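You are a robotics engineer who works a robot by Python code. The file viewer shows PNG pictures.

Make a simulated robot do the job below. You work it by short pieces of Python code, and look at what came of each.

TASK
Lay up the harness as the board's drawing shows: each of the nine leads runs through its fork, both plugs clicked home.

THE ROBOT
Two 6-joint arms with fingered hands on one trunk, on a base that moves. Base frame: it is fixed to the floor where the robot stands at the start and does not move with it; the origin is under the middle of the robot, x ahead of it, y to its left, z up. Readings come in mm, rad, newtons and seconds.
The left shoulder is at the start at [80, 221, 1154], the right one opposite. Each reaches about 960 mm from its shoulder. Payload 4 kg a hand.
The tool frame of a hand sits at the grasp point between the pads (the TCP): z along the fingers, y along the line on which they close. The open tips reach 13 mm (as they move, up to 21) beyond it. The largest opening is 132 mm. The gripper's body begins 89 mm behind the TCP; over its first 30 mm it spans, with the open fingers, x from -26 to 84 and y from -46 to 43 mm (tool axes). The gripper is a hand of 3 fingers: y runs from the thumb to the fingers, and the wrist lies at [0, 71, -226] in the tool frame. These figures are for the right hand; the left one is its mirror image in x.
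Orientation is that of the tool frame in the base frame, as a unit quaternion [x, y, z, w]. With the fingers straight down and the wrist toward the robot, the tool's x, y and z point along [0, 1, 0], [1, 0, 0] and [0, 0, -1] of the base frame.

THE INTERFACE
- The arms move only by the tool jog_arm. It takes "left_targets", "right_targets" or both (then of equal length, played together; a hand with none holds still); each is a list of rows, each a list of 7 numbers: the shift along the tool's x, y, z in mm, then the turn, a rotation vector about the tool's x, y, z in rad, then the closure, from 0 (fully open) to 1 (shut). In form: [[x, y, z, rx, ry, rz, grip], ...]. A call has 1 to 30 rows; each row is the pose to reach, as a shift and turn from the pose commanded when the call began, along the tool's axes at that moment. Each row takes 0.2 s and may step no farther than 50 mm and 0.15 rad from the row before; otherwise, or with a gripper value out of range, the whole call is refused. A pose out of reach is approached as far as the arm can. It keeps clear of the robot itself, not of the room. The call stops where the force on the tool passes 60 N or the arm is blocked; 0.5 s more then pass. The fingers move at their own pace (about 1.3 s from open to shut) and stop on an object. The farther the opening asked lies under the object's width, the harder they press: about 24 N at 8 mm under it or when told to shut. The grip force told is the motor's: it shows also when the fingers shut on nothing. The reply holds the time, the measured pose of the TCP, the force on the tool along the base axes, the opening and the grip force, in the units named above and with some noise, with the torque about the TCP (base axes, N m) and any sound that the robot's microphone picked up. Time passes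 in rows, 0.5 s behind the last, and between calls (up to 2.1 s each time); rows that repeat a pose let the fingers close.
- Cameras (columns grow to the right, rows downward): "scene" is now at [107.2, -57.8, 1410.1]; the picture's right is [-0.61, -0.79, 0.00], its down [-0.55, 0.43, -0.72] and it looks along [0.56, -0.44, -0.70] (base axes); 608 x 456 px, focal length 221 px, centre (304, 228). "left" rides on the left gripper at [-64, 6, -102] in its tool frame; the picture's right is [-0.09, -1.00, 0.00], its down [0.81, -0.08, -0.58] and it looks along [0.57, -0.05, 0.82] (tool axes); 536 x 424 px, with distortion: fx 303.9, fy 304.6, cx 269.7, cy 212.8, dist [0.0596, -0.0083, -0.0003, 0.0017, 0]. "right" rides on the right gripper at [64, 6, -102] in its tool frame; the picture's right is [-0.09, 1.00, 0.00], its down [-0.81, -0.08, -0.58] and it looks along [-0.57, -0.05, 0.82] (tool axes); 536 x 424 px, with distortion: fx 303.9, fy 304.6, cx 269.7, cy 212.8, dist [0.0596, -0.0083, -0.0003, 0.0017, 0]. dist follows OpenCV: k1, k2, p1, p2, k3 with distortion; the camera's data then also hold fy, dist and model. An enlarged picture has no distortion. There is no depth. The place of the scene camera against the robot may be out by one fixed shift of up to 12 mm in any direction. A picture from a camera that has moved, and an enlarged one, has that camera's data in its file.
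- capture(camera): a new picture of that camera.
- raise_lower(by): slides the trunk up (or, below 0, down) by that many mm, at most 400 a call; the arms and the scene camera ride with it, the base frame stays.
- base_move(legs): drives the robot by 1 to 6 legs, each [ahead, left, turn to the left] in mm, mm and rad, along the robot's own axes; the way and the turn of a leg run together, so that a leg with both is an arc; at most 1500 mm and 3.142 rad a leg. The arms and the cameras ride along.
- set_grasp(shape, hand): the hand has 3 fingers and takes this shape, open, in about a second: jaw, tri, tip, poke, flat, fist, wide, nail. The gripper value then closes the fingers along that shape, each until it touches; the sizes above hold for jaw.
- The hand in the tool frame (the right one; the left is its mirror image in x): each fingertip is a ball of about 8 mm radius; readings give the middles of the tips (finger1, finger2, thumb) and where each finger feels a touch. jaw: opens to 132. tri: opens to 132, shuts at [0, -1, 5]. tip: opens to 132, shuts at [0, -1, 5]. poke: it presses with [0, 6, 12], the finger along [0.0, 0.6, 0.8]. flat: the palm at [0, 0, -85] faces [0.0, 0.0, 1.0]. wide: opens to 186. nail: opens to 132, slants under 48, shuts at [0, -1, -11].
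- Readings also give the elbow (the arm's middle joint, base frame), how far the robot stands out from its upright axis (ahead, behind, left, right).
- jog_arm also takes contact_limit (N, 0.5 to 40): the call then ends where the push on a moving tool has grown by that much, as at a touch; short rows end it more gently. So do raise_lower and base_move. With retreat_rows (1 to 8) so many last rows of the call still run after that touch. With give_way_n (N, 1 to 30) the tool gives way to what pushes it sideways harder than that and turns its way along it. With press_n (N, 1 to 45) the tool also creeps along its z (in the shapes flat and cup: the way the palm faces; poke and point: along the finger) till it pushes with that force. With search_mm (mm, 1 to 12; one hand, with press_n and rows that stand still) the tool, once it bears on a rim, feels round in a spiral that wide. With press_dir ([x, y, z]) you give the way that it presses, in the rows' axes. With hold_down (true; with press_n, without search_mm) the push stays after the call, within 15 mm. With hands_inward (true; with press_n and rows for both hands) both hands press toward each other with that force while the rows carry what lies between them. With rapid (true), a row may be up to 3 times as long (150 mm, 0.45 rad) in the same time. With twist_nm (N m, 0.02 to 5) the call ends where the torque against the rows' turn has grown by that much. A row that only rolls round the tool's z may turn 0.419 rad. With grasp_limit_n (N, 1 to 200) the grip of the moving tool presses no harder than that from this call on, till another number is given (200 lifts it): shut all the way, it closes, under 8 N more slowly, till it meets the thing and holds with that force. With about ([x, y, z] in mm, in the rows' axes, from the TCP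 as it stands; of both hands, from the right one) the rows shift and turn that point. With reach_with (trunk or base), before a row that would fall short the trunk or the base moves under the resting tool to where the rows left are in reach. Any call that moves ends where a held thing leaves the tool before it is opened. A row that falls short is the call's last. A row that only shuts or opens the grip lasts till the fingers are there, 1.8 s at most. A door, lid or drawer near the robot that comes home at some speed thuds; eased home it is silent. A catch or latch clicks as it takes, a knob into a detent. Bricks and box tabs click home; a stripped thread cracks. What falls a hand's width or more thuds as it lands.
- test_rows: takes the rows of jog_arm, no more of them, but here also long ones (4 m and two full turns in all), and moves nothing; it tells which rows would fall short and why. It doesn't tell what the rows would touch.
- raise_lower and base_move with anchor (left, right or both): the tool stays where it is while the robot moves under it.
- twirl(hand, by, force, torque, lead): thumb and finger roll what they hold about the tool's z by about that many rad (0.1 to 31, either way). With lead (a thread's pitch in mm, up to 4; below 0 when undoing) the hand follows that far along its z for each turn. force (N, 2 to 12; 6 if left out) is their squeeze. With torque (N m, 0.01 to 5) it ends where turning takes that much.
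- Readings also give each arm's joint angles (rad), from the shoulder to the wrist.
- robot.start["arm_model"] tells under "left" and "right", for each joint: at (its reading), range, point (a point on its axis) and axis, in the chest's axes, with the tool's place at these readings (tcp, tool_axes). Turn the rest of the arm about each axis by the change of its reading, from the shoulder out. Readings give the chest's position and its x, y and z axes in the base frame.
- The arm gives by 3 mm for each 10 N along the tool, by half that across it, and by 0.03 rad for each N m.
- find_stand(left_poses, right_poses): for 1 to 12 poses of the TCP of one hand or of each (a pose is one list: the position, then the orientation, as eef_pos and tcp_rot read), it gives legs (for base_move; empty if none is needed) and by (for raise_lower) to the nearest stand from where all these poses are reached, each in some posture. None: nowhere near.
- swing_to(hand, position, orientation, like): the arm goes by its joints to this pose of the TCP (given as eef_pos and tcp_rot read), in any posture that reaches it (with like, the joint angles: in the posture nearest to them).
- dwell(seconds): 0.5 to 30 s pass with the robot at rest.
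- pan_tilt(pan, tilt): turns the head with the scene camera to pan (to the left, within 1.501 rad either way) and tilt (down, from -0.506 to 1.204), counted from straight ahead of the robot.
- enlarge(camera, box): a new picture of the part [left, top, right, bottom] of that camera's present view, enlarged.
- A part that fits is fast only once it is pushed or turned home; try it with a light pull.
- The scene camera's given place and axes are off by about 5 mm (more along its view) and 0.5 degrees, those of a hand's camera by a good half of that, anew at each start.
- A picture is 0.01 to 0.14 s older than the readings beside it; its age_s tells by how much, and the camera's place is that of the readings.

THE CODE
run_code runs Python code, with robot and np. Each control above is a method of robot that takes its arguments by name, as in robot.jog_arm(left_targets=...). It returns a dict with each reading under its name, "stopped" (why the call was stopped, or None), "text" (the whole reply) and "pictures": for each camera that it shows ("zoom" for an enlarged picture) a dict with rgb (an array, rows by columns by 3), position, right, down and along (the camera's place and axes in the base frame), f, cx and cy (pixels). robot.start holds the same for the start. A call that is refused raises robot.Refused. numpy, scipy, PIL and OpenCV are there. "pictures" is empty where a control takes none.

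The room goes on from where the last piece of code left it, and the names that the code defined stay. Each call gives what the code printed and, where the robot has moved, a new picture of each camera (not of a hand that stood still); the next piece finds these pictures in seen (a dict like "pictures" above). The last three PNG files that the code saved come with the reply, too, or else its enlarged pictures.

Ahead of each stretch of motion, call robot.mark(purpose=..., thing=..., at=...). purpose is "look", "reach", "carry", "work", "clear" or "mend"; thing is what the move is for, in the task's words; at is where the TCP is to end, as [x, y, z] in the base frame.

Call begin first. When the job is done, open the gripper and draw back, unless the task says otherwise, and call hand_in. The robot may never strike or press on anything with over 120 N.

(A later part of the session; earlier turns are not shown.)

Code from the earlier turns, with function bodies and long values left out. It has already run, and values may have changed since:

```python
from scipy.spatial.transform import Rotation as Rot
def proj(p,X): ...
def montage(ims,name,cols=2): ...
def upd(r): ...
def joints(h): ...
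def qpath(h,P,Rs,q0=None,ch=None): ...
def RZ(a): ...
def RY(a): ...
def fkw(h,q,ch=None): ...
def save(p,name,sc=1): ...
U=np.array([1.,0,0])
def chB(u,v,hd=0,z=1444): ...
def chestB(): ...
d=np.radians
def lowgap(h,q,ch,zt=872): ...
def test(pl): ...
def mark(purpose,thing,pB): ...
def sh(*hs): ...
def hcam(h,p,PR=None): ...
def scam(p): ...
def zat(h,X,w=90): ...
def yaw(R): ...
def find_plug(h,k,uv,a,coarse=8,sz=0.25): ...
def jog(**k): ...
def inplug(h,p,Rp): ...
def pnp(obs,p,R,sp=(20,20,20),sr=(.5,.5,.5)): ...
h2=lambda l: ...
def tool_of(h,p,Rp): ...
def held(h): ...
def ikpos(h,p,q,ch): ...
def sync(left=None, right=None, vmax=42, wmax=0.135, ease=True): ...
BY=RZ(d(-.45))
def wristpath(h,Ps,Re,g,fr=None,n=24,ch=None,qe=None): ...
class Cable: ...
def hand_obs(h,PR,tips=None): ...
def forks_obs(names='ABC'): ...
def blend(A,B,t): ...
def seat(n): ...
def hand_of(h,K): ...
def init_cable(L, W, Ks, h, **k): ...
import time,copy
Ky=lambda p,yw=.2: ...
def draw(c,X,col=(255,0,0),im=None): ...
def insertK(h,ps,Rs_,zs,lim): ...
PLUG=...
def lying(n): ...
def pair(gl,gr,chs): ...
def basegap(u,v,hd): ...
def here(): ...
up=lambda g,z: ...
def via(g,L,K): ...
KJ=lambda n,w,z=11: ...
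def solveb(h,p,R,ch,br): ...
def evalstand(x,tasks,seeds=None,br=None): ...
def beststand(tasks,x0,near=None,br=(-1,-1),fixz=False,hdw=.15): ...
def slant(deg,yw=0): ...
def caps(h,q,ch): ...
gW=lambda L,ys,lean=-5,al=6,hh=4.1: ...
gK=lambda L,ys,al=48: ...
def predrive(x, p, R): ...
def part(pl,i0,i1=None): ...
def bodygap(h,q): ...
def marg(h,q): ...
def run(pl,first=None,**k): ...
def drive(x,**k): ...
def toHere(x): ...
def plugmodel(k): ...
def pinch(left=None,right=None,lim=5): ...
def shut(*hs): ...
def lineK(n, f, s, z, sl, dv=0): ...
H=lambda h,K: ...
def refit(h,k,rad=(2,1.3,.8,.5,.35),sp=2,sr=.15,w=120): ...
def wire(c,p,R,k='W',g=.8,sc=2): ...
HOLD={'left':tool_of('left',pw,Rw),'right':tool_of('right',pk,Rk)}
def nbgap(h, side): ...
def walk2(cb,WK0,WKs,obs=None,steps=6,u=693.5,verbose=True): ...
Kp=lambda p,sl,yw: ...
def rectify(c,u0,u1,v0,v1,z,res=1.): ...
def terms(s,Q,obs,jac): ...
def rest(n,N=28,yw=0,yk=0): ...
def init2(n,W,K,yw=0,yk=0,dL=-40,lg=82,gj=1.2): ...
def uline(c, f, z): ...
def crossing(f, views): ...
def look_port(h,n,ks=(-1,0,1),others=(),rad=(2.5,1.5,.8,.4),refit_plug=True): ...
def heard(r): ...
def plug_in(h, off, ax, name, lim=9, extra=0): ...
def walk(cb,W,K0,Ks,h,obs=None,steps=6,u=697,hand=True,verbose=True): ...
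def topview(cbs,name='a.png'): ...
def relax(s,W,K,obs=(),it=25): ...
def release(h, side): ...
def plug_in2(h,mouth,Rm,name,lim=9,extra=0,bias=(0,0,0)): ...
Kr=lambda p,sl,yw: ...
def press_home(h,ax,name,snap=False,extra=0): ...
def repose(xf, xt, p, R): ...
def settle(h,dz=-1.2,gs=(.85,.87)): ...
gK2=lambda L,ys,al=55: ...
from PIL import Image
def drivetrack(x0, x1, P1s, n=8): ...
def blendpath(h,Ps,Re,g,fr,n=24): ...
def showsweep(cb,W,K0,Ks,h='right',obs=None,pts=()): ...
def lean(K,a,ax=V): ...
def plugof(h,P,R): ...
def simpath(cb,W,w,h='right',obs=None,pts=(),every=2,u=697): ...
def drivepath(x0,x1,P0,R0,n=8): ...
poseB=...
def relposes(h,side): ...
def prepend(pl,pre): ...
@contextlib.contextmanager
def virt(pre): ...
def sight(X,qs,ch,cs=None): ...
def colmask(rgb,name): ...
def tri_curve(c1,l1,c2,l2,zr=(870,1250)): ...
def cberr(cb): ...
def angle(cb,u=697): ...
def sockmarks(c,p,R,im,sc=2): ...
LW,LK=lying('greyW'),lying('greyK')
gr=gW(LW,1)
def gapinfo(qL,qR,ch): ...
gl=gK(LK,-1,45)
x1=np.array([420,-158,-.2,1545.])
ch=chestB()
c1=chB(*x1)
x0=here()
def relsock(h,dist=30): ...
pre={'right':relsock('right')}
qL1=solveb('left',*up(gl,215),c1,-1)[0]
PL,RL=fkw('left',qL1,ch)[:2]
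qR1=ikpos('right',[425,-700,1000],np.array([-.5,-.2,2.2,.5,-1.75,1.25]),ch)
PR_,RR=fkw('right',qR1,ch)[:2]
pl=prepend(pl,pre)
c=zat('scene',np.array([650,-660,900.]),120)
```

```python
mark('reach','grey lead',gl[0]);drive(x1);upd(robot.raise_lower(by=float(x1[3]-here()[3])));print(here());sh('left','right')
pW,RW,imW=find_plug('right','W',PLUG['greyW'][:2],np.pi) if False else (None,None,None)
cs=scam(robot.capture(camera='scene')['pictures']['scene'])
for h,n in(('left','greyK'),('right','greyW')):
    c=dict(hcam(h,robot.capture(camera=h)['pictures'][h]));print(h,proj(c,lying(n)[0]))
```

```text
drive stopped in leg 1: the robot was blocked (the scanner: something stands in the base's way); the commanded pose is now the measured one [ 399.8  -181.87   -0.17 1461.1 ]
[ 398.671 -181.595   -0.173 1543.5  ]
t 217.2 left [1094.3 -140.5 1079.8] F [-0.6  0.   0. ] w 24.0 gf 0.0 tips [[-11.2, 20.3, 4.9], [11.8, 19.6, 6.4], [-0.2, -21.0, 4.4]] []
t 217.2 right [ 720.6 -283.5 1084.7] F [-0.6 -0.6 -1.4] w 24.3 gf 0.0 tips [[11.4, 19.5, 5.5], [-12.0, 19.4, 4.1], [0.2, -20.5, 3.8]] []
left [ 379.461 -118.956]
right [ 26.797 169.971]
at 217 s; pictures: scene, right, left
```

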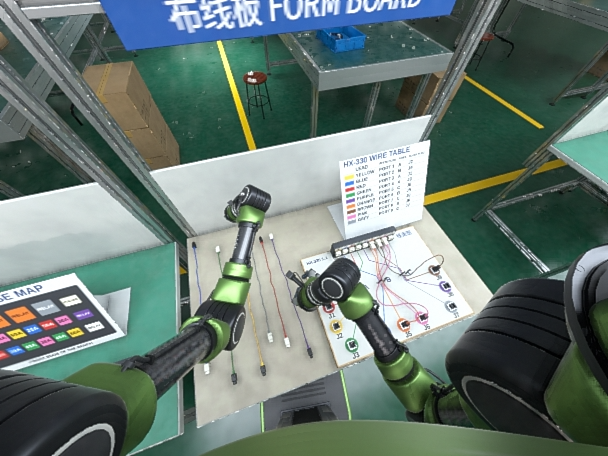

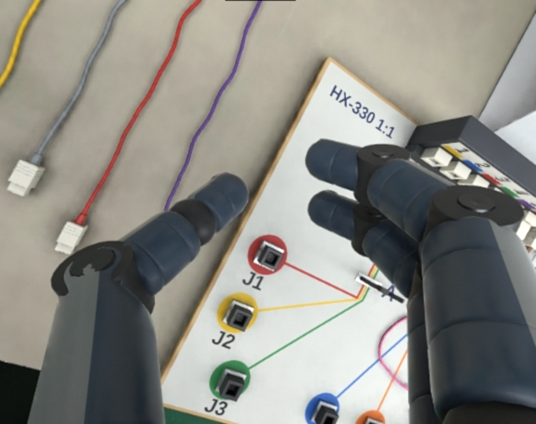

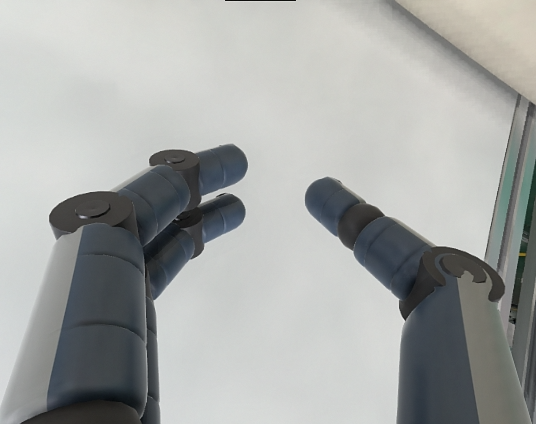

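```python
ch=chestB();print(basegap(*here()[:3]))
for al in (45,50,54):
    g_=gK(LK,-1,al);qL,eL=solveb('left',*g_,ch,-1);qR,eR=solveb('right',*gr,ch,-1);print(al,gapinfo(qL,qR,ch),qL.round(2),round(eL,3),qR.round(2),round(eR,3),'low %.0f'%lowgap('left',qL,ch,850))
pW,RW,imW=find_plug('right','W',PLUG['greyW'][:2],np.pi)
cs=zat('scene',np.array([1100,-136,858.]),60);im=np.ascontiguousarray(cs['rgb'].copy())
Image.fromarray(imW).save('/tmp/a.png');save(cs,'/tmp/b.png')
```

```text
64.29549191589655
45 (26, 1, 3) [-0.27  0.6   0.43 -0.89 -1.12 -0.03] 0.0 [-0.91 -0.06  1.53  0.63 -1.27  2.  ] 0.0 low 28
50 (13, 1, 3) [-0.29  0.56  0.45 -0.96 -1.09  0.07] 0.0 [-0.91 -0.06  1.53  0.63 -1.27  2.  ] 0.0 low 18
54 (5, 1, 3) [-0.3   0.55  0.43 -1.03 -1.06  0.18] 0.0 [-0.91 -0.06  1.53  0.63 -1.27  2.  ] 0.0 low 10
right W [ 644.2 -129.7  858. ] yaw 179.1 res 0.13
at 217 s; pictures: a.png, b.png
```

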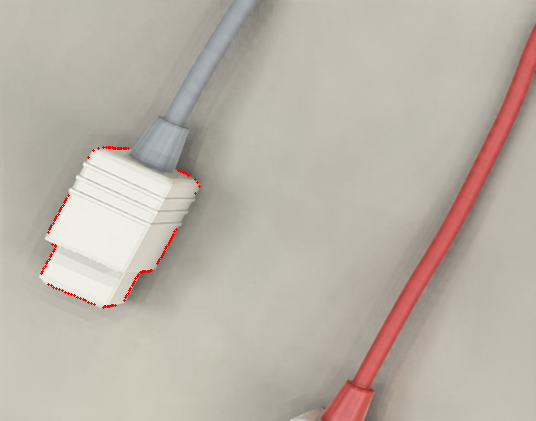

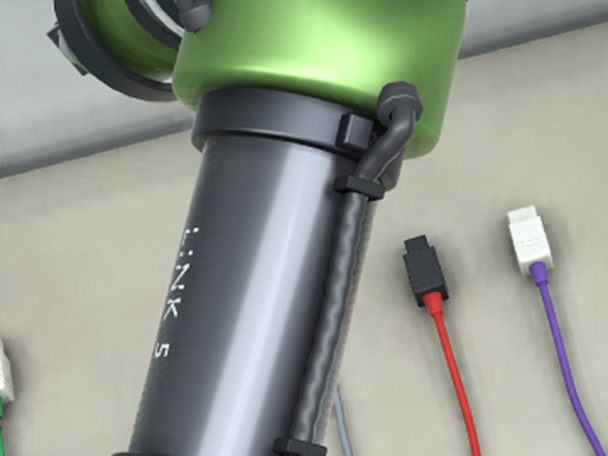

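```python
LW=(np.r_[pW[:2]+[1,.5],858.],RW);gr=gW(LW,1);gl=gK(LK,-1,45)
p0=poseB('right')[0];l0=poseB('left')[0];hr=up(gr,15);hl=up(gl,17)
wr=wristpath('right',[(p0+hr[0])/2+[0,-40,-30],hr[0]+[0,-18,28],hr[0]],hr[1],.82,fr=[.65,.97,1],qe=solveb('right',*hr,ch,-1)[0])
wl=blendpath('left',[l0*.65+hl[0]*.35,hl[0]+[-6,0,45],hl[0]],hl[1],.82,fr=[.6,.95,1])
pl=sync(wl,wr);print(np.c_[pl['left'][0],pl['right'][0]].round(0));test(pl)
```

```text
left rows 10 ikerr 0.000 marg 0.18 dq 0.20 low 33 qend [-0.27  0.52  0.63 -0.84 -1.2  -0.14]
right rows 10 ikerr 0.000 marg 0.19 dq 0.12 low 87 qend [-0.91 -0.08  1.59  0.62 -1.3   2.04]
armgap 11 at 8
dist [404. 418. 432. 450. 462.]
[[1095. -140. 1074.  717. -282. 1068.]
 [1097. -140. 1061.  711. -278. 1035.]
 [1098. -140. 1047.  704. -270. 1004.]
 [1100. -139. 1031.  696. -260.  976.]
 [1103. -139. 1014.  689. -248.  955.]
 [1106. -137.  986.  675. -217.  935.]
 [1109. -136.  960.  663. -180.  923.]
 [1113. -135.  930.  654. -146.  909.]
 [1117. -135.  899.  654. -132.  890.]
 [1119. -135.  885.  654. -128.  881.]]
every row is in reach
at 217 s; pictures: scene
```

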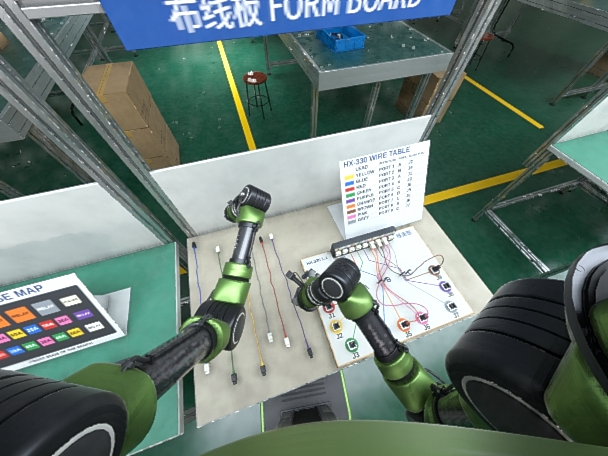

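```python
mark('reach','grey lead, both plugs',gl[0]);r=run(pl);sh('left','right')
pW,RW,imW=find_plug('right','W',LW[0][:2],d(179),coarse=4)
pK,RK,imK=find_plug('left','K',LK[0][:2],0,coarse=8)
montage([imK,imW],'/tmp/a.png');print(gapinfo(joints('left'),joints('right'),chestB()),here())
```

```text
['stops so far: 1']
t 220.0 left [1118.4 -135.2  886.4] F [ 0.1 -0.3  0.8] w 24.0 gf 0.1 tips [[-11.2, 20.3, 4.9], [11.8, 19.6, 6.4], [-0.2, -21.0, 4.4]] []
t 220.0 right [ 656.1 -127.6  881.4] F [-0.1 -1.6  0.5] w 24.3 gf 0.1 tips [[11.4, 19.5, 5.5], [-12.0, 19.4, 4.1], [0.2, -20.5, 3.8]] []
right W [ 645.  -129.2  858. ] yaw 179.2 res 0.03
left K [1123.9 -133.6  855.8] yaw 6.5 res 0.07
(9, 1, 3) [ 398.833 -181.441   -0.173 1544.   ]
at 220 s; pictures: scene, right, left, a.png
```

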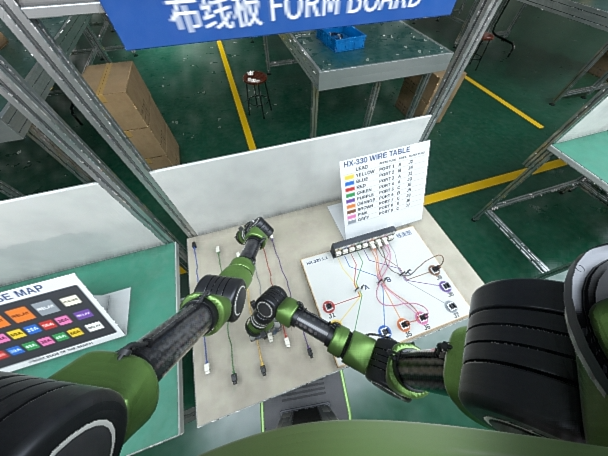

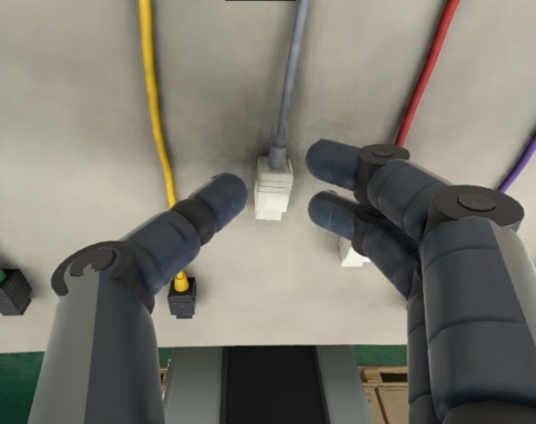

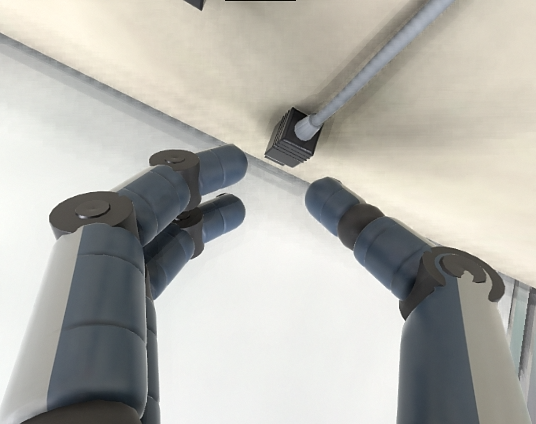

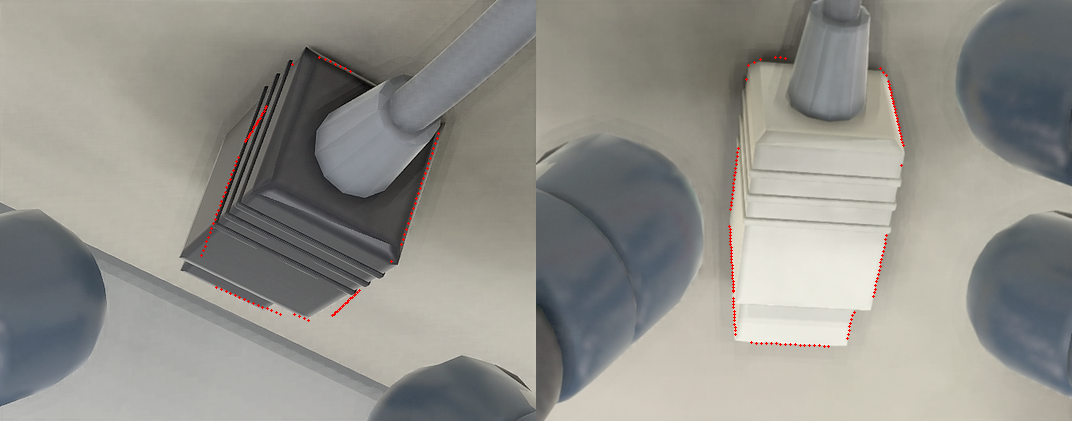

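```python
cK=zat('left',pK,120)
obs=[((-9.6,-7.1,7.6),(243,195)),((-9.6,7.1,7.6),(399,264)),((-9.6,-7.1,-7.6),(306,47)),((-9.6,7.1,-7.6),(445,123)),((11,-7.1,7.6),(181,256)),((11,7.1,7.6),(318,319)),((-21.1,0,0),(409,106)),((19.3,-4.9,5.1),(182,268)),((19.3,4.9,5.1),(270,307))]
cK0=zat('left',np.array([*LK[0][:2],858.])+[4,0,0],120)
p2,R2=pnp([(cK0,obs)],np.array([1122.,-136,858]),RZ(0),sp=(9,9,1.),sr=(.02,.01,.3));print(p2,yaw(R2))
Image.fromarray(wire(cK0,p2,R2,'K',.6)).save('/tmp/a.png')
```

```text
pnp rms mm 0.41
[1118.58  -135.674  858.427] 1.5113847332256205
at 220 s; pictures: a.png
```

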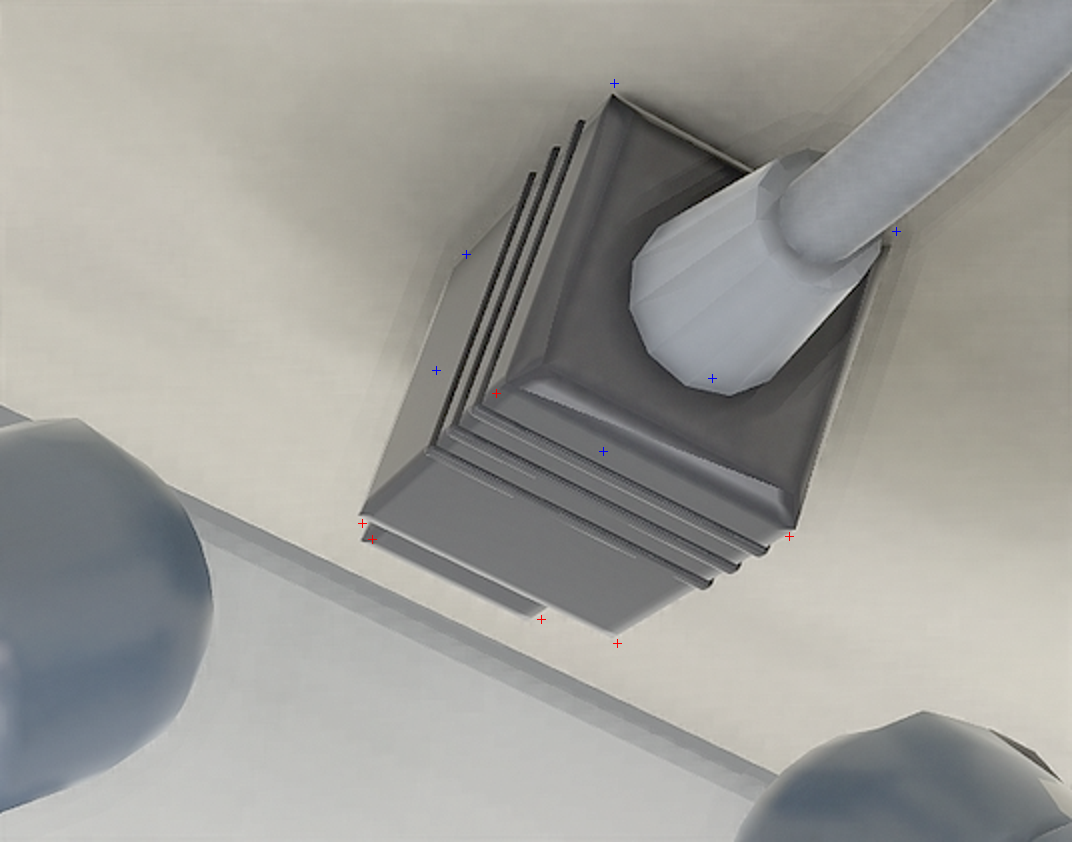

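```python
def obsK(a,b): return h2([((-9.6,-a,b),(499,386)),((-9.6,a,b),(796,527)),((-9.6,-a,-b),(613,95)),((-9.6,a,-b),(889,244)),((11,-a,b),(361,514)),((11,a,b),(613,637)),((11,-a,-b),(455,268)),((19.3,-4.9,5.1),(362,541)),((19.3,4.9,5.1),(531,618)),((-21.1,0,0),(819,212))])
for a,b in((7.3,7.8),(7.3,7.3),(7.5,7.5),(7,7)):
    p2,R2=pnp([(cK0,obsK(a,b))],np.array([1122.,-136,858]),RZ(0),sp=(9,9,2.),sr=(.03,.03,.3));print(a,b,p2,yaw(R2))
cs=zat('scene',np.array([1110,-136,858.]),30);Image.fromarray(wire(cs,np.array([1121,-135.7,858]),RZ(d(1.5)),'K',.8)).save('/tmp/a.png')
```

```text
pnp rms mm 0.24
7.3 7.8 [1122.444 -134.752  856.57 ] 0.10420824773620786
pnp rms mm 0.11
7.3 7.3 [1119.397 -135.574  858.179] 0.4926204285385405
pnp rms mm 0.14
7.5 7.5 [1121.768 -134.911  856.944] 0.18740546793651594
pnp rms mm 0.10
7 7 [1115.785 -136.584  860.062] 0.9564396140259586
at 220 s; pictures: a.png
```

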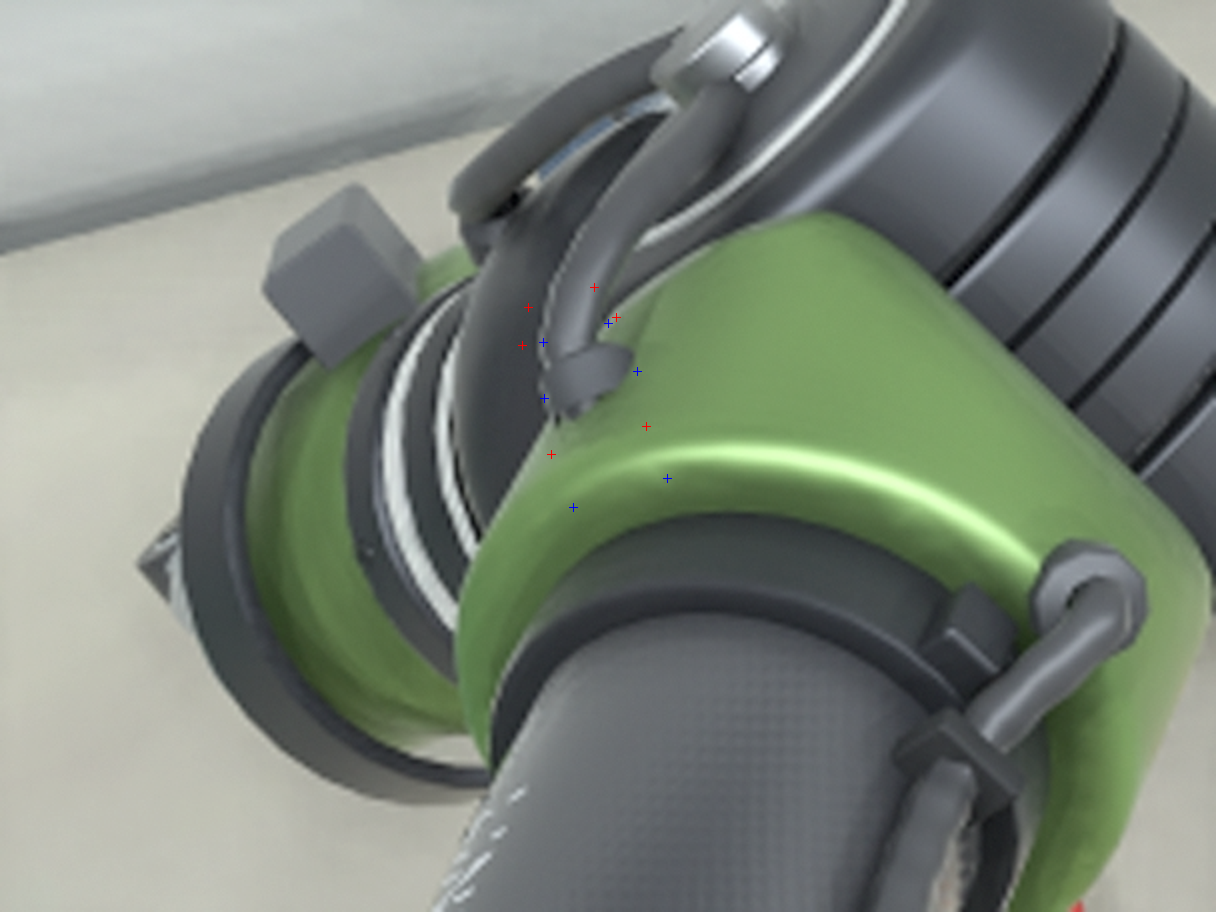

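```python
LK=(np.array([1120.6,-135.3,857.8]),RZ(d(.4)));LW=(np.array([645,-129.2,858.]),RZ(d(179.2)))
gl=gK(LK,-1,45);gr=gW(LW,1);print(gl[0],gr[0])
mark('reach','grey lead, both plugs',gl[0])
r=pinch(left=gl,right=gr)
print(poseB('left')[0]-gl[0],poseB('right')[0]-gr[0])
```

```text
[1116.472 -133.545  867.848] [ 654.112 -128.132  865.863]
['stops so far: 1']
t 222.1 left [1118.1 -133.   870.4] F [-1.7  0.4  4.3] w 23.3 gf 0.2 tips [[-11.2, 20.3, 4.9], [11.8, 19.6, 6.4], [-0.4, -20.2, 4.6]] [('left_touch', [None, None, [-5.4, -22.1, 14.8]])]
t 222.1 right [ 655.7 -129.   866. ] F [-0.4  0.5  1.9] w 24.1 gf 0.1 tips [[11.4, 19.5, 5.5], [-12.0, 19.4, 4.1], [0.2, -20.5, 3.8]] [('right_touch', [None, None, [5.2, -22.8, 15.8]])]
[1.674 0.539 2.552] [ 1.592 -0.855  0.137]
at 222 s; pictures: scene, right, left
```

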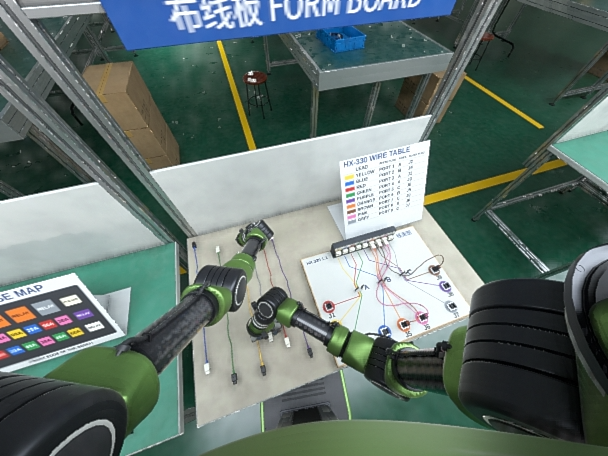

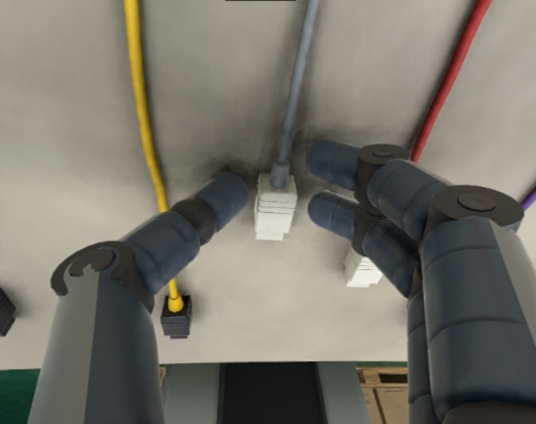

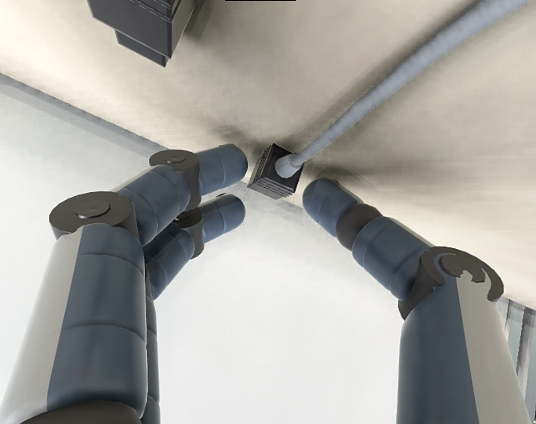

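```python
jog(left_targets=settle('left',-.5,(.86,.88)),right_targets=settle('right',-1.2,(.85,.87)));sh('left','right')
HOLD['left']=tool_of('left',*LK);HOLD['right']=tool_of('right',*LW)
inplug('left',*LK);inplug('right',*LW)
p,R,c,im=refit('right','W');cK=zat('left',LK[0],120);montage([im,wire(cK,*LK,'K',.6,1)],'/tmp/a.png')
```

```text
['stops so far: 1']
t 224.9 left [1120.  -132.5  867.7] F [ 1.1 -1.1  3. ] w 8.8 gf 23.7 tips [[-12.3, 15.4, 5.3], [12.2, 2.3, 4.0], [-0.1, -9.7, 0.9]] [('left_touch', [[-9.8, 9.5, 3.8], [6.2, 2.3, 11.2], [-2.0, -2.8, 1.9]])]
t 224.9 right [ 655.3 -128.8  864.7] F [-0.8 -1.2  0.3] w 13.6 gf 22.1 tips [[11.4, 12.3, 3.4], [-11.6, 13.1, 5.0], [0.2, -10.4, 2.9]] [('right_touch', [[11.2, 7.2, 5.7], [-11.3, 7.9, 4.1], [-1.2, -5.1, 2.9]])]
left tips [[-0.9, -16.1, 2.2], [10.9, 5.2, 15.7], [-2.5, 11.7, 6.6]] touch [[-1.9, -9.7, 3.3], [12.0, 2.9, 6.7], [-1.3, 4.6, 6.5]]
right tips [[-23.8, 9.2, 2.7], [-1.5, 15.1, 3.9], [-7.9, -10.5, 3.2]] touch [[-22.2, 4.5, 0.1], [-0.7, 9.9, 4.5], [-7.7, -5.0, 3.7]]
right moved [ 0.   2.3 -0. ] turned [-10.6  -0.2  -1.9] res 0.06
right tips [[-24.0, 5.5, 4.0], [-1.9, 11.8, 6.2], [-7.5, -13.4, 0.8]] touch [[-22.3, 1.4, 0.6], [-1.0, 6.6, 5.8], [-7.5, -8.2, 2.3]]
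at 225 s; pictures: scene, right, left, a.png
```

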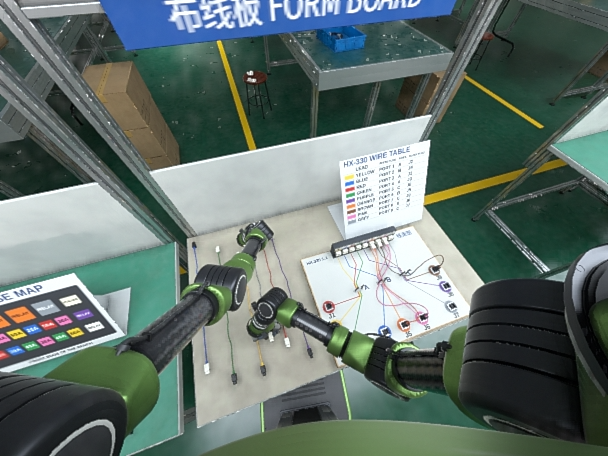

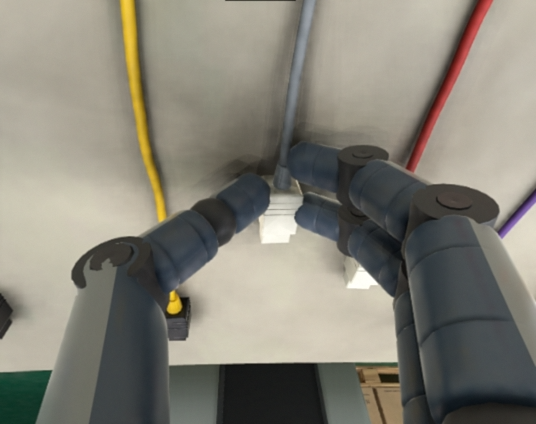

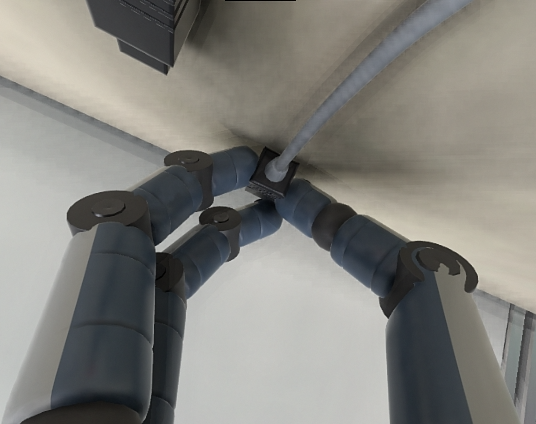

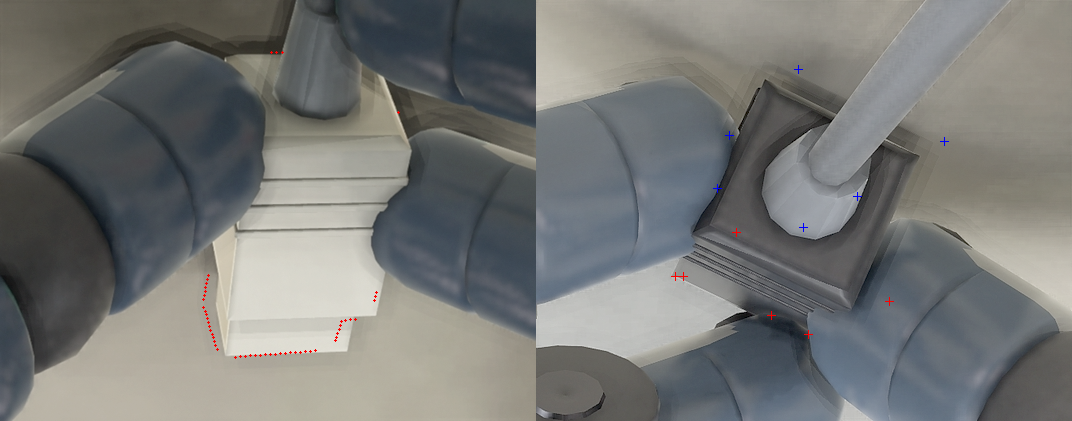

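```python
x0=here();ch=chestB();xg2=np.array([82,-761,.4,1450.]);xd=np.r_[xg2[:3],x0[3]]
Wc=(np.array([815,-470,1160.]),RZ(d(258))@RY(d(-12)));Kc=(np.array([925,-80,1170.]),RZ(d(78))@RY(d(25)))
for h,K in(('right',Wc),('left',Kc)):
    q,e=solveb(h,*H(h,K),ch,-1);print(h,q.round(2),round(e,3),marg(h,q))
print(joints('left'),joints('right'))
Wd,Kd=repose(x0,xg2,*Wc),repose(x0,xg2,*Kc);print(Wd[0],yaw(Wd[1]),Kd[0],yaw(Kd[1]))
print(drivetrack(x0,xd,[repose(x0,xd,*Wc)[0],repose(x0,xd,*Kc)[0]]))
```

```text
right [-0.46  0.46  1.88 -1.37 -2.01 -0.97] 1.312 0.0
left [ 0.01  0.65  1.87  0.9  -2.01  1.36] 1.484 0.0
[-0.272  0.569  0.489 -0.878 -1.138 -0.052] [-0.918 -0.075  1.541  0.628 -1.262  2.014]
[ 588.048 -778.444 1067.2  ] -69.17238405058852 [ 469.058 -391.092 1077.2  ] 110.8276159494115
[[ 815. -470.  925.  -80.   64.]
 [ 778. -501.  859. -104.  128.]
 [ 743. -534.  795. -133.  191.]
 [ 710. -570.  734. -166.  239.]
 [ 680. -609.  675. -203.  271.]
 [ 653. -649.  619. -245.  282.]
 [ 629. -691.  566. -291.  236.]
 [ 608. -735.  516. -340.  195.]
 [ 591. -780.  470. -393.  161.]]
at 225 s; pictures: none, as the robot has not moved
```

```python
def posture(h,P,wq,ch):
    q=joints(h).copy();q[:3]=[q[0],.2,1.8];q[3:]=wq;q=ikpos(h,P,q,ch);P_,R_=fkw(h,q,ch)[:2];K=plugof(h,P_,R_)
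    print(h,q.round(2),'m %.2f'%marg(h,q),'plug',K[0].round(),'nose',K[1][:,0].round(2),'top',K[1][:,2].round(2));return q,(P_,R_),K
qR,gR,Wc=posture('right',[820,-470,1140],(-.2,-1.8,.05),ch)
qL,gL,Kc=posture('left',[925,-70,1150],(0.,-1.6,1.15),ch)
print(gapinfo(qL,qR,ch))
c2=chB(*xg2);S9=seat(9);pre9=(S9[0]+BY@np.array([-17,-1.5,3]),S9[1])
for h,K in (('right',pre9),('left',Kp([470,-680,1040],60,0)),('left',Kp([470,-640,1080],55,-20))): print(h,solveb(h,*H(h,K),c2,-1))
```

```text
right [-0.15 -0.31  2.42 -0.2  -1.8   0.05] m 0.15 plug [ 824. -481. 1136.] nose [-0.2  -0.98 -0.09] top [-0.81  0.11  0.58]
left [-0.25 -0.2   2.34  0.   -1.6   1.15] m 0.23 plug [ 935.  -73. 1149.] nose [ 0.27  0.83 -0.49] top [-0.87  0.43  0.26]
(217, 3, 5)
right (array([-0.011,  0.61 ,  0.986, -0.648, -1.616, -1.358]), np.float64(1.3970109906891398e-06))
left (array([-0.685, -0.017,  2.254,  0.466, -1.539,  2.306]), np.float64(2.1951210917105936e-06))
left (array([-0.484,  0.144,  2.226,  0.807, -1.955,  2.106]), np.float64(5.293929196875048e-06))
at 225 s; pictures: none, as the robot has not moved
```

```python
p0=poseB('right')[0];l0=poseB('left')[0]
wr=wristpath('right',[p0+[2,-35,32],p0+[20,-125,100],[740,-380,1070],gR[0]],gR[1],1,fr=[.0,.1,.55,1],qe=qR,n=28)
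wl=blendpath('left',[l0+[0,2,22],l0+[-3,25,85],[1040,-55,1065],gL[0]],gL[1],1,fr=[.0,.1,.5,1],n=28)
pl=sync(wl,wr);print(np.c_[pl['left'][0],pl['right'][0]].round(0))
QL=qpath('left',*pl['left'][:2],ch=ch)[0];QR=qpath('right',*pl['right'][:2],ch=ch)[0];print([gapinfo(a,b,ch)[0] for a,b in zip(QL,QR)]);print(QL[::3].round(2))
def sim2(cb,pl,hW,hK,every=2,obs=()):
    cb=copy.deepcopy(cb)
    for i in range(len(pl[hW][0])):
        W=plugof(hW,pl[hW][0][i],pl[hW][1][i]);K=plugof(hK,pl[hK][0][i],pl[hK][1][i]);cb.relax(W,K,obs,25)
        if i%every==every-1: j=cb.X[:,2].argmin();print(i,'low',cb.X[j].round(),'T %.0f'%cb.T,'at697',np.nan_to_num(cb.at(697)[1:]).round())
    return cb
cb=init2('grey',held('right'),held('left'),dL=-39);cbc=sim2(cb,pl,'right','left')
```

```text
left rows 20 ikerr 0.000 marg 0.11 dq 0.19 low 24 qend [-0.25 -0.2   2.34  0.   -1.6   1.15]
right rows 20 ikerr 0.000 marg 0.12 dq 0.17 low 85 qend [-0.15 -0.31  2.42 -0.2  -1.8   0.05]
armgap 36 at 0
dist [464. 463. 466. 461. 452. 444. 436. 428. 421. 415.]
[[1120. -132.  876.  656. -143.  879.]
 [1120. -129.  896.  658. -173.  905.]
 [1119. -122.  918.  664. -206.  929.]
 [1118. -112.  941.  671. -238.  952.]
 [1116. -105.  959.  678. -261.  971.]
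 [1112.  -99.  970.  682. -275.  982.]
 [1104.  -90.  985.  690. -292.  996.]
 [1093.  -80. 1002.  699. -311. 1012.]
 [1079.  -70. 1021.  710. -332. 1030.]
 [1063.  -61. 1040.  723. -353. 1048.]
 [1047.  -56. 1058.  735. -372. 1064.]
 [1033.  -55. 1072.  745. -388. 1076.]
 [1020.  -55. 1084.  755. -401. 1087.]
 [1006.  -56. 1096.  765. -414. 1097.]
 [ 992.  -56. 1108.  775. -426. 1106.]
 [ 976.  -58. 1119.  786. -438. 1116.]
 [ 961.  -61. 1129.  797. -449. 1124.]
 [ 944.  -64. 1139.  808. -459. 1132.]
 [ 931.  -68. 1147.  816. -467. 1138.]
 [ 925.  -70. 1150.  820. -470. 1140.]]
[36, 55, 72, 89, 105, 111, 123, 138, 156, 175, 192, 205, 214, 222, 227, 224, 222, 219, 218, 217]
[[-0.27  0.55  0.56 -0.86 -1.17 -0.1 ]
 [-0.23  0.37  1.06 -0.7  -1.37 -0.24]
 [-0.18  0.27  1.34 -0.55 -1.5  -0.16]
 [-0.12  0.13  1.69 -0.36 -1.65  0.01]
 [-0.12  0.02  1.95 -0.19 -1.73  0.33]
 [-0.15 -0.09  2.15 -0.05 -1.71  0.71]
 [-0.23 -0.19  2.32  0.   -1.62  1.1 ]]
1 low [ 914. -151.  861.] T 558 at697 [0. 0.]
3 low [ 933. -167.  912.] T 607 at697 [0. 0.]
5 low [ 935. -176.  944.] T 613 at697 [0. 0.]
7 low [ 931. -179.  962.] T 343 at697 [0. 0.]
9 low [ 911. -195.  988.] T 258 at697 [0. 0.]
11 low [ 905. -205. 1007.] T 231 at697 [0. 0.]
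13 low [ 892. -228. 1022.] T 226 at697 [0. 0.]
15 low [ 888. -238. 1038.] T 235 at697 [0. 0.]
17 low [ 879. -263. 1054.] T 238 at697 [0. 0.]
19 low [ 873. -284. 1063.] T 243 at697 [0. 0.]
at 225 s; pictures: none, as the robot has not moved
```

```python
wr=wristpath('right',[p0+[4,-32,32],p0+[26,-120,105],[740,-380,1070],gR[0]],gR[1],1,fr=[.0,.1,.55,1],qe=qR,n=28)
wl=blendpath('left',[l0+[-4,2,28],l0+[-14,20,95],[1040,-55,1065],gL[0]],gL[1],1,fr=[.0,.1,.5,1],n=28)
pl=sync(wl,wr);cbc=sim2(cb,pl,'right','left',every=3)
mark('carry','grey lead',gR[0]);r=run(pl);sh('left','right')
pw,Rw=held('right');pk,Rk=held('left')
cW=zat('right',pw+Rw[:,0]*2,125);cK=zat('left',pk,125)
Image.fromarray(wire(cW,pw,Rw,'W')).save('/tmp/a.png');Image.fromarray(wire(cK,pk,Rk,'K',.6)).save('/tmp/b.png')
```

```text
left rows 20 ikerr 0.000 marg 0.17 dq 0.21 low 28 qend [-0.25 -0.2   2.34  0.   -1.6   1.15]
right rows 20 ikerr 0.000 marg 0.12 dq 0.17 low 86 qend [-0.15 -0.31  2.42 -0.2  -1.8   0.05]
armgap 32 at 0
dist [461. 451. 445. 443. 443. 443. 437. 430. 422. 415.]
2 low [ 899. -166.  868.] T 302 at697 [0. 0.]
5 low [ 917. -184.  917.] T 255 at697 [0. 0.]
8 low [ 913. -191.  964.] T 238 at697 [0. 0.]
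11 low [ 905. -205. 1008.] T 231 at697 [0. 0.]
14 low [ 891. -234. 1030.] T 229 at697 [0. 0.]
17 low [ 879. -263. 1054.] T 238 at697 [0. 0.]
['stops so far: 1']
t 230.0 left [ 924.6  -68.8 1149.9] F [ 0.1 -0.4 -0.2] w 6.5 gf 16.9 tips [[-12.1, 13.7, 4.5], [12.1, 2.3, 4.2], [-0.4, -9.1, 2.5]] [('left_touch', [[-10.3, 10.8, 3.6], [6.7, 3.4, 10.6], [-2.7, -3.3, 2.6]])]
t 230.0 right [ 820.9 -468.5 1140. ] F [0.2 0.2 0.4] w 13.5 gf 24.2 tips [[11.4, 12.3, 3.4], [-12.4, 14.2, 5.6], [0.2, -10.4, 2.9]] [('right_touch', [[10.9, 7.0, 5.5], [-11.3, 9.4, 3.9], [-0.7, -4.7, 2.7]])]
at 232 s; pictures: scene, right, left, a.png, b.png
```

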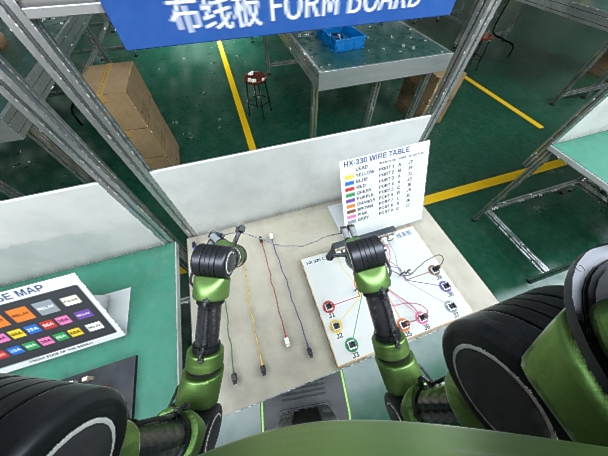

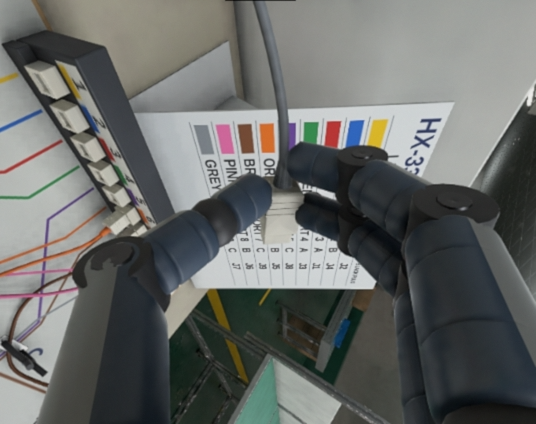

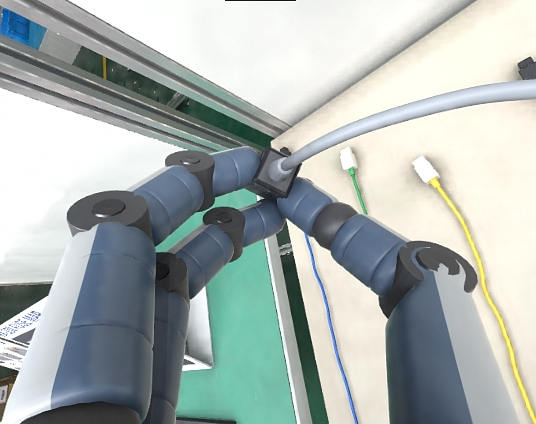

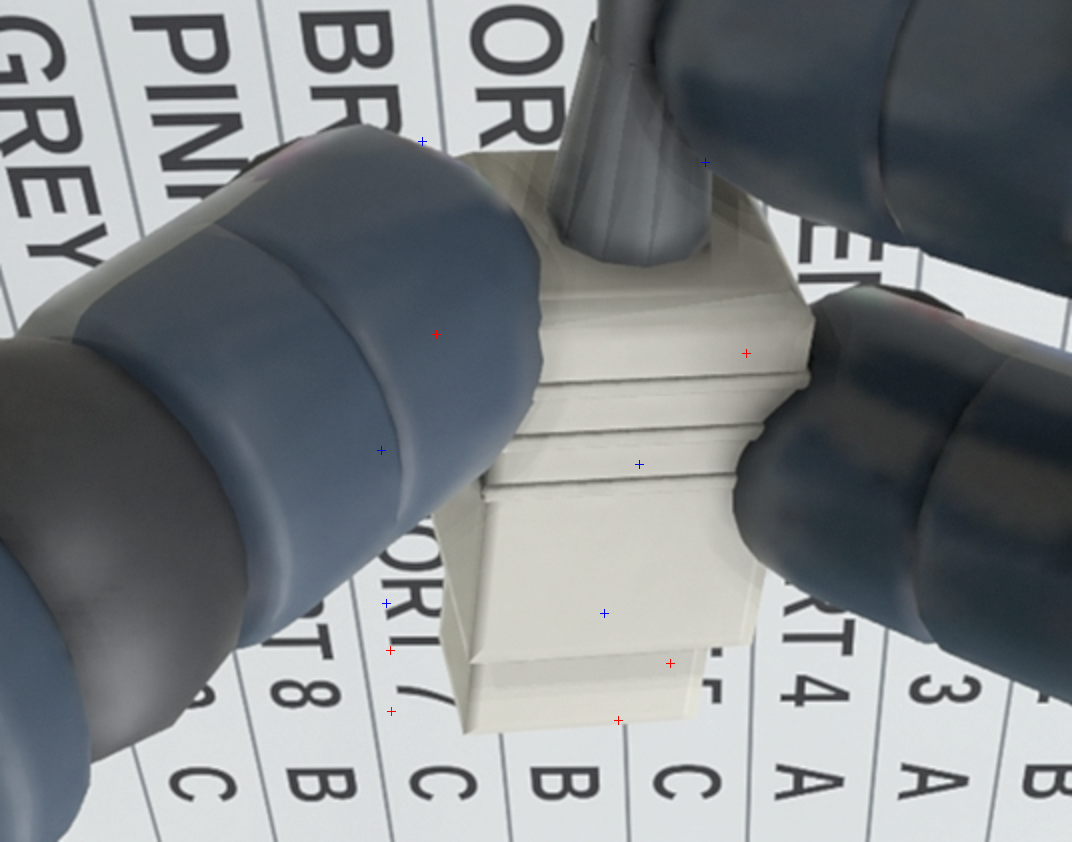

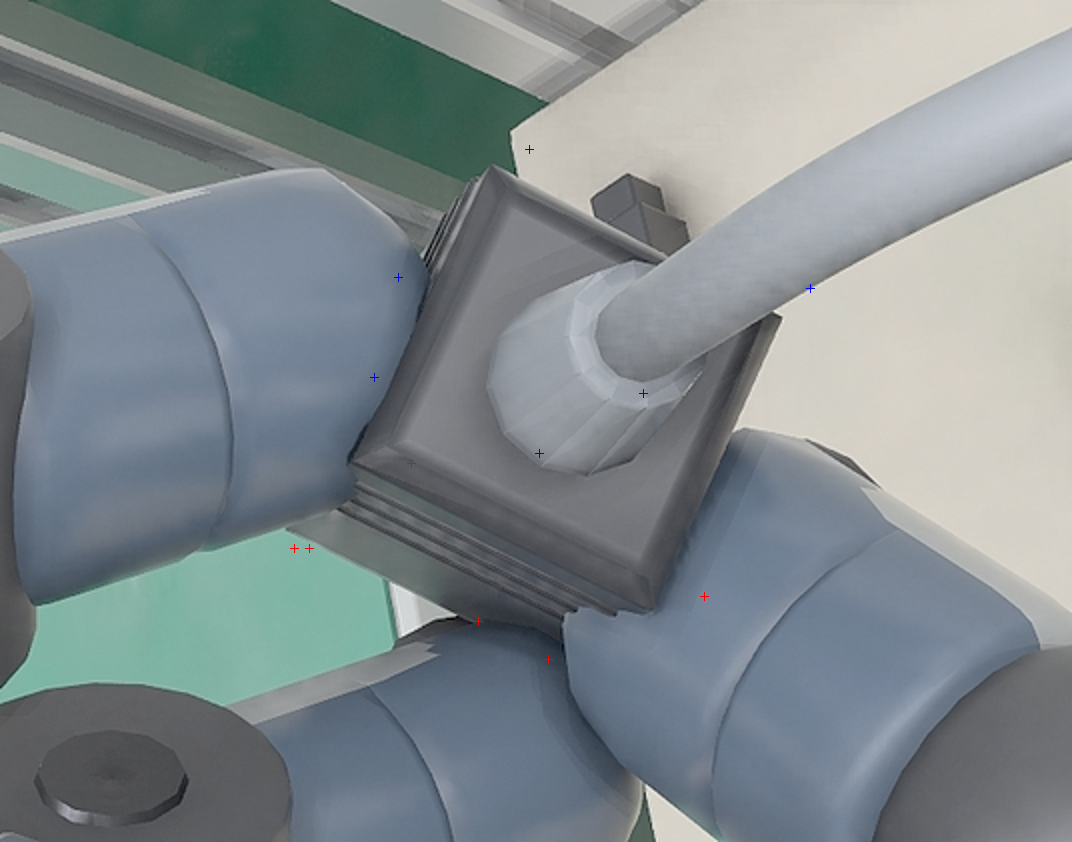

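```python
def upd_hold(h,c,obs,sp=2,k='W'):
    p0,R0=held(h);p,R=pnp([(c,h2(obs))],p0,R0,sp=(sp,)*3,sr=(.25,.25,.25));print(h,(R0.T@(p-p0)).round(1),np.degrees(Rot.from_matrix(R0.T@R).as_rotvec()).round(1));inplug(h,p,R);HOLD[h]=tool_of(h,p,R);return wire(c,p,R,k,.7)
a_=7.35
imW=upd_hold('right',cW,[((11,-7.3,7.8),(471,663)),((11,7.3,7.8),(752,643)),((19.3,-6.3,4.2),(465,734)),((19.3,6.3,4.2),(697,717)),((19.3,-6.3,-4.2),(441,640)),((-9.6,7.3,7.8),(813,320)),((-11,6.1,6.6),(790,291)),((-9.6,-7.3,-7.8),(458,157)),((-11,0,0),(630,215))])
imK=upd_hold('left',cK,[((-9.6,-a_,a_),(348,461)),((-9.6,a_,a_),(653,611)),((-9.6,-a_,-a_),(494,164)),((-9.6,a_,-a_),(781,317)),((11,-a_,a_),(287,529)),((-21.1,0,0),(640,333)),((-11,0,0),(575,387))],k='K')
montage([imW[::2,::2],imK[::2,::2]],'/tmp/a.png');print(nbgap('right',1))
tk=[dict(left=H('left',Kp([470,-680,1040],60,0)),right=H('right',S9)),dict(left=H('left',Kp([470,-680,960],70,0))),dict(left=H('left',KJ(7,-U)))]
print(evalstand(xg2,tk,None,dict(left=-1,right=-1)))
```

```text
pnp rms mm 0.19
right [ 0.6  3.1 -0.9] [-6.6 -4.1  1.7]
right tips [[-23.8, 6.3, 6.1], [-0.8, 12.8, 6.0], [-8.6, -13.7, 3.1]] touch [[-22.3, 1.7, 3.1], [-1.0, 7.6, 6.7], [-8.8, -8.1, 4.5]]
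pnp rms mm 0.10
left [-0.4 -1.   0.9] [3.7 5.1 4.8]
left tips [[-2.7, -13.2, 2.2], [10.5, 6.2, 15.2], [-0.4, 12.4, 3.7]] touch [[-2.7, -9.8, 3.0], [12.2, 2.5, 7.7], [-0.9, 6.2, 4.0]]
[11.9, 0.2, 30.0]
(np.float64(0.3404727037218834), np.float64(48.17066135837584), [{'left': array([-0.739,  0.067,  2.196,  0.369, -1.667,  2.371]), 'right': array([ 0.054,  0.695,  0.85 , -0.514, -1.574, -1.372])}, {'left': array([-0.78 , -0.142,  2.113,  0.311, -1.235,  2.222])}, {'left': array([-1.18 ,  0.004,  1.625, -0.237, -0.584,  2.615])}])
at 232 s; pictures: a.png
```

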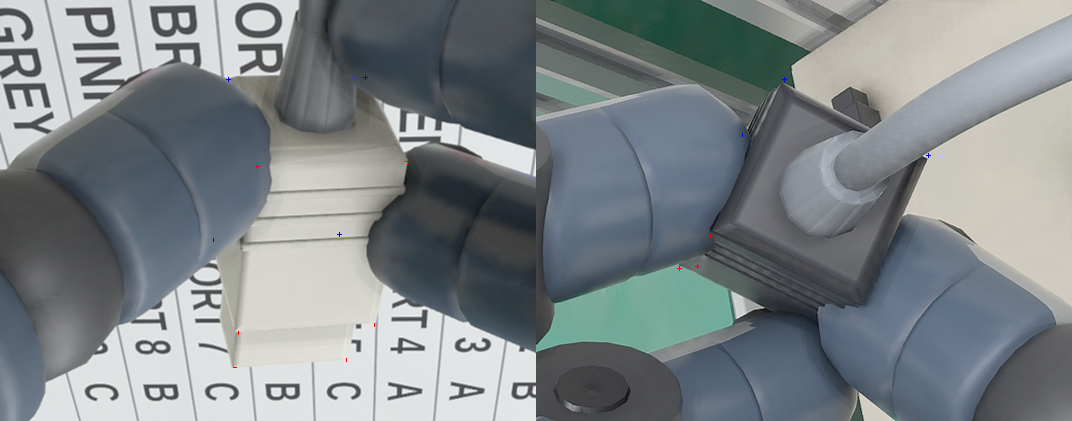

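```python
mark('carry','grey lead',repose(here(),xd,*poseB('right'))[0]);drive(xd);sh('left','right')
ch=chestB();x0=here();dz=x0[3]-1450
Wn,Kn=held('right'),held('left');cb=init2('grey',Wn,Kn,dL=-42,lg=80)
W1=(S9[0]+[-48,0,100+dz],BY@RZ(d(-8))@RY(d(-8)));K1=Kp([425,-660,1060+dz],52,-12)
gR=H('right',W1);gL=H('left',K1)
for h,g in(('right',gR),('left',gL)): print(h,solveb(h,*g,ch,-1))
p0=poseB('right')[0];l0=poseB('left')[0]
wr=wristpath('right',[(p0+gR[0])/2+[0,-25,0],gR[0]],gR[1],1);wl=wristpath('left',[(l0+gL[0])/2+[-40,0,0],gL[0]],gL[1],1)
pl=sync(wl,wr);cb1=sim2(cb,pl,'right','left',every=3)
```

```text
drive None [  82.82 -765.51    0.39 1543.2 ]
t 236.7 left [ 465.3 -390.6 1149.3] F [-0.8 -0.6  0.3] w 7.1 gf 16.6 tips [[-11.8, 14.6, 3.6], [12.1, 2.3, 4.2], [-0.2, -9.8, 1.3]] [('left_touch', [[-10.1, 9.2, 4.1], [7.3, 2.0, 11.6], [-2.3, -3.8, 2.3]])]
t 236.7 right [ 592.2 -782.1 1140.2] F [ 0.1  0.1 -0.2] w 13.3 gf 24.4 tips [[11.9, 11.7, 3.6], [-12.4, 14.2, 5.6], [0.2, -9.5, 1.8]] [('right_touch', [[9.0, 7.5, 7.2], [-10.8, 8.1, 4.8], [-0.5, -5.0, 2.9]])]
right (array([-0.025,  0.5  ,  1.46 , -0.611, -1.922, -1.355]), np.float64(4.614357470155975e-07))
left (array([-0.649,  0.081,  2.282,  0.569, -1.967,  2.297]), np.float64(6.946462672052544e-05))
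left rows 12 ikerr 0.000 marg 0.03 dq 0.13 low 314 qend [-0.65  0.08  2.28  0.57 -1.97  2.3 ]
right rows 12 ikerr 0.000 marg 0.09 dq 0.17 low 277 qend [-0.03  0.5   1.46 -0.61 -1.92 -1.36]
armgap 68 at 11
dist [407. 397. 392. 385. 382. 382.]
2 low [ 566. -668. 1057.] T 266 at697 [0. 0.]
5 low [ 594. -695. 1047.] T 280 at697 [-770. 1102.]
8 low [ 621. -710. 1034.] T 276 at697 [-737. 1062.]
11 low [ 640. -718. 1027.] T 267 at697 [-729. 1046.]
at 237 s; pictures: scene, right, left
```

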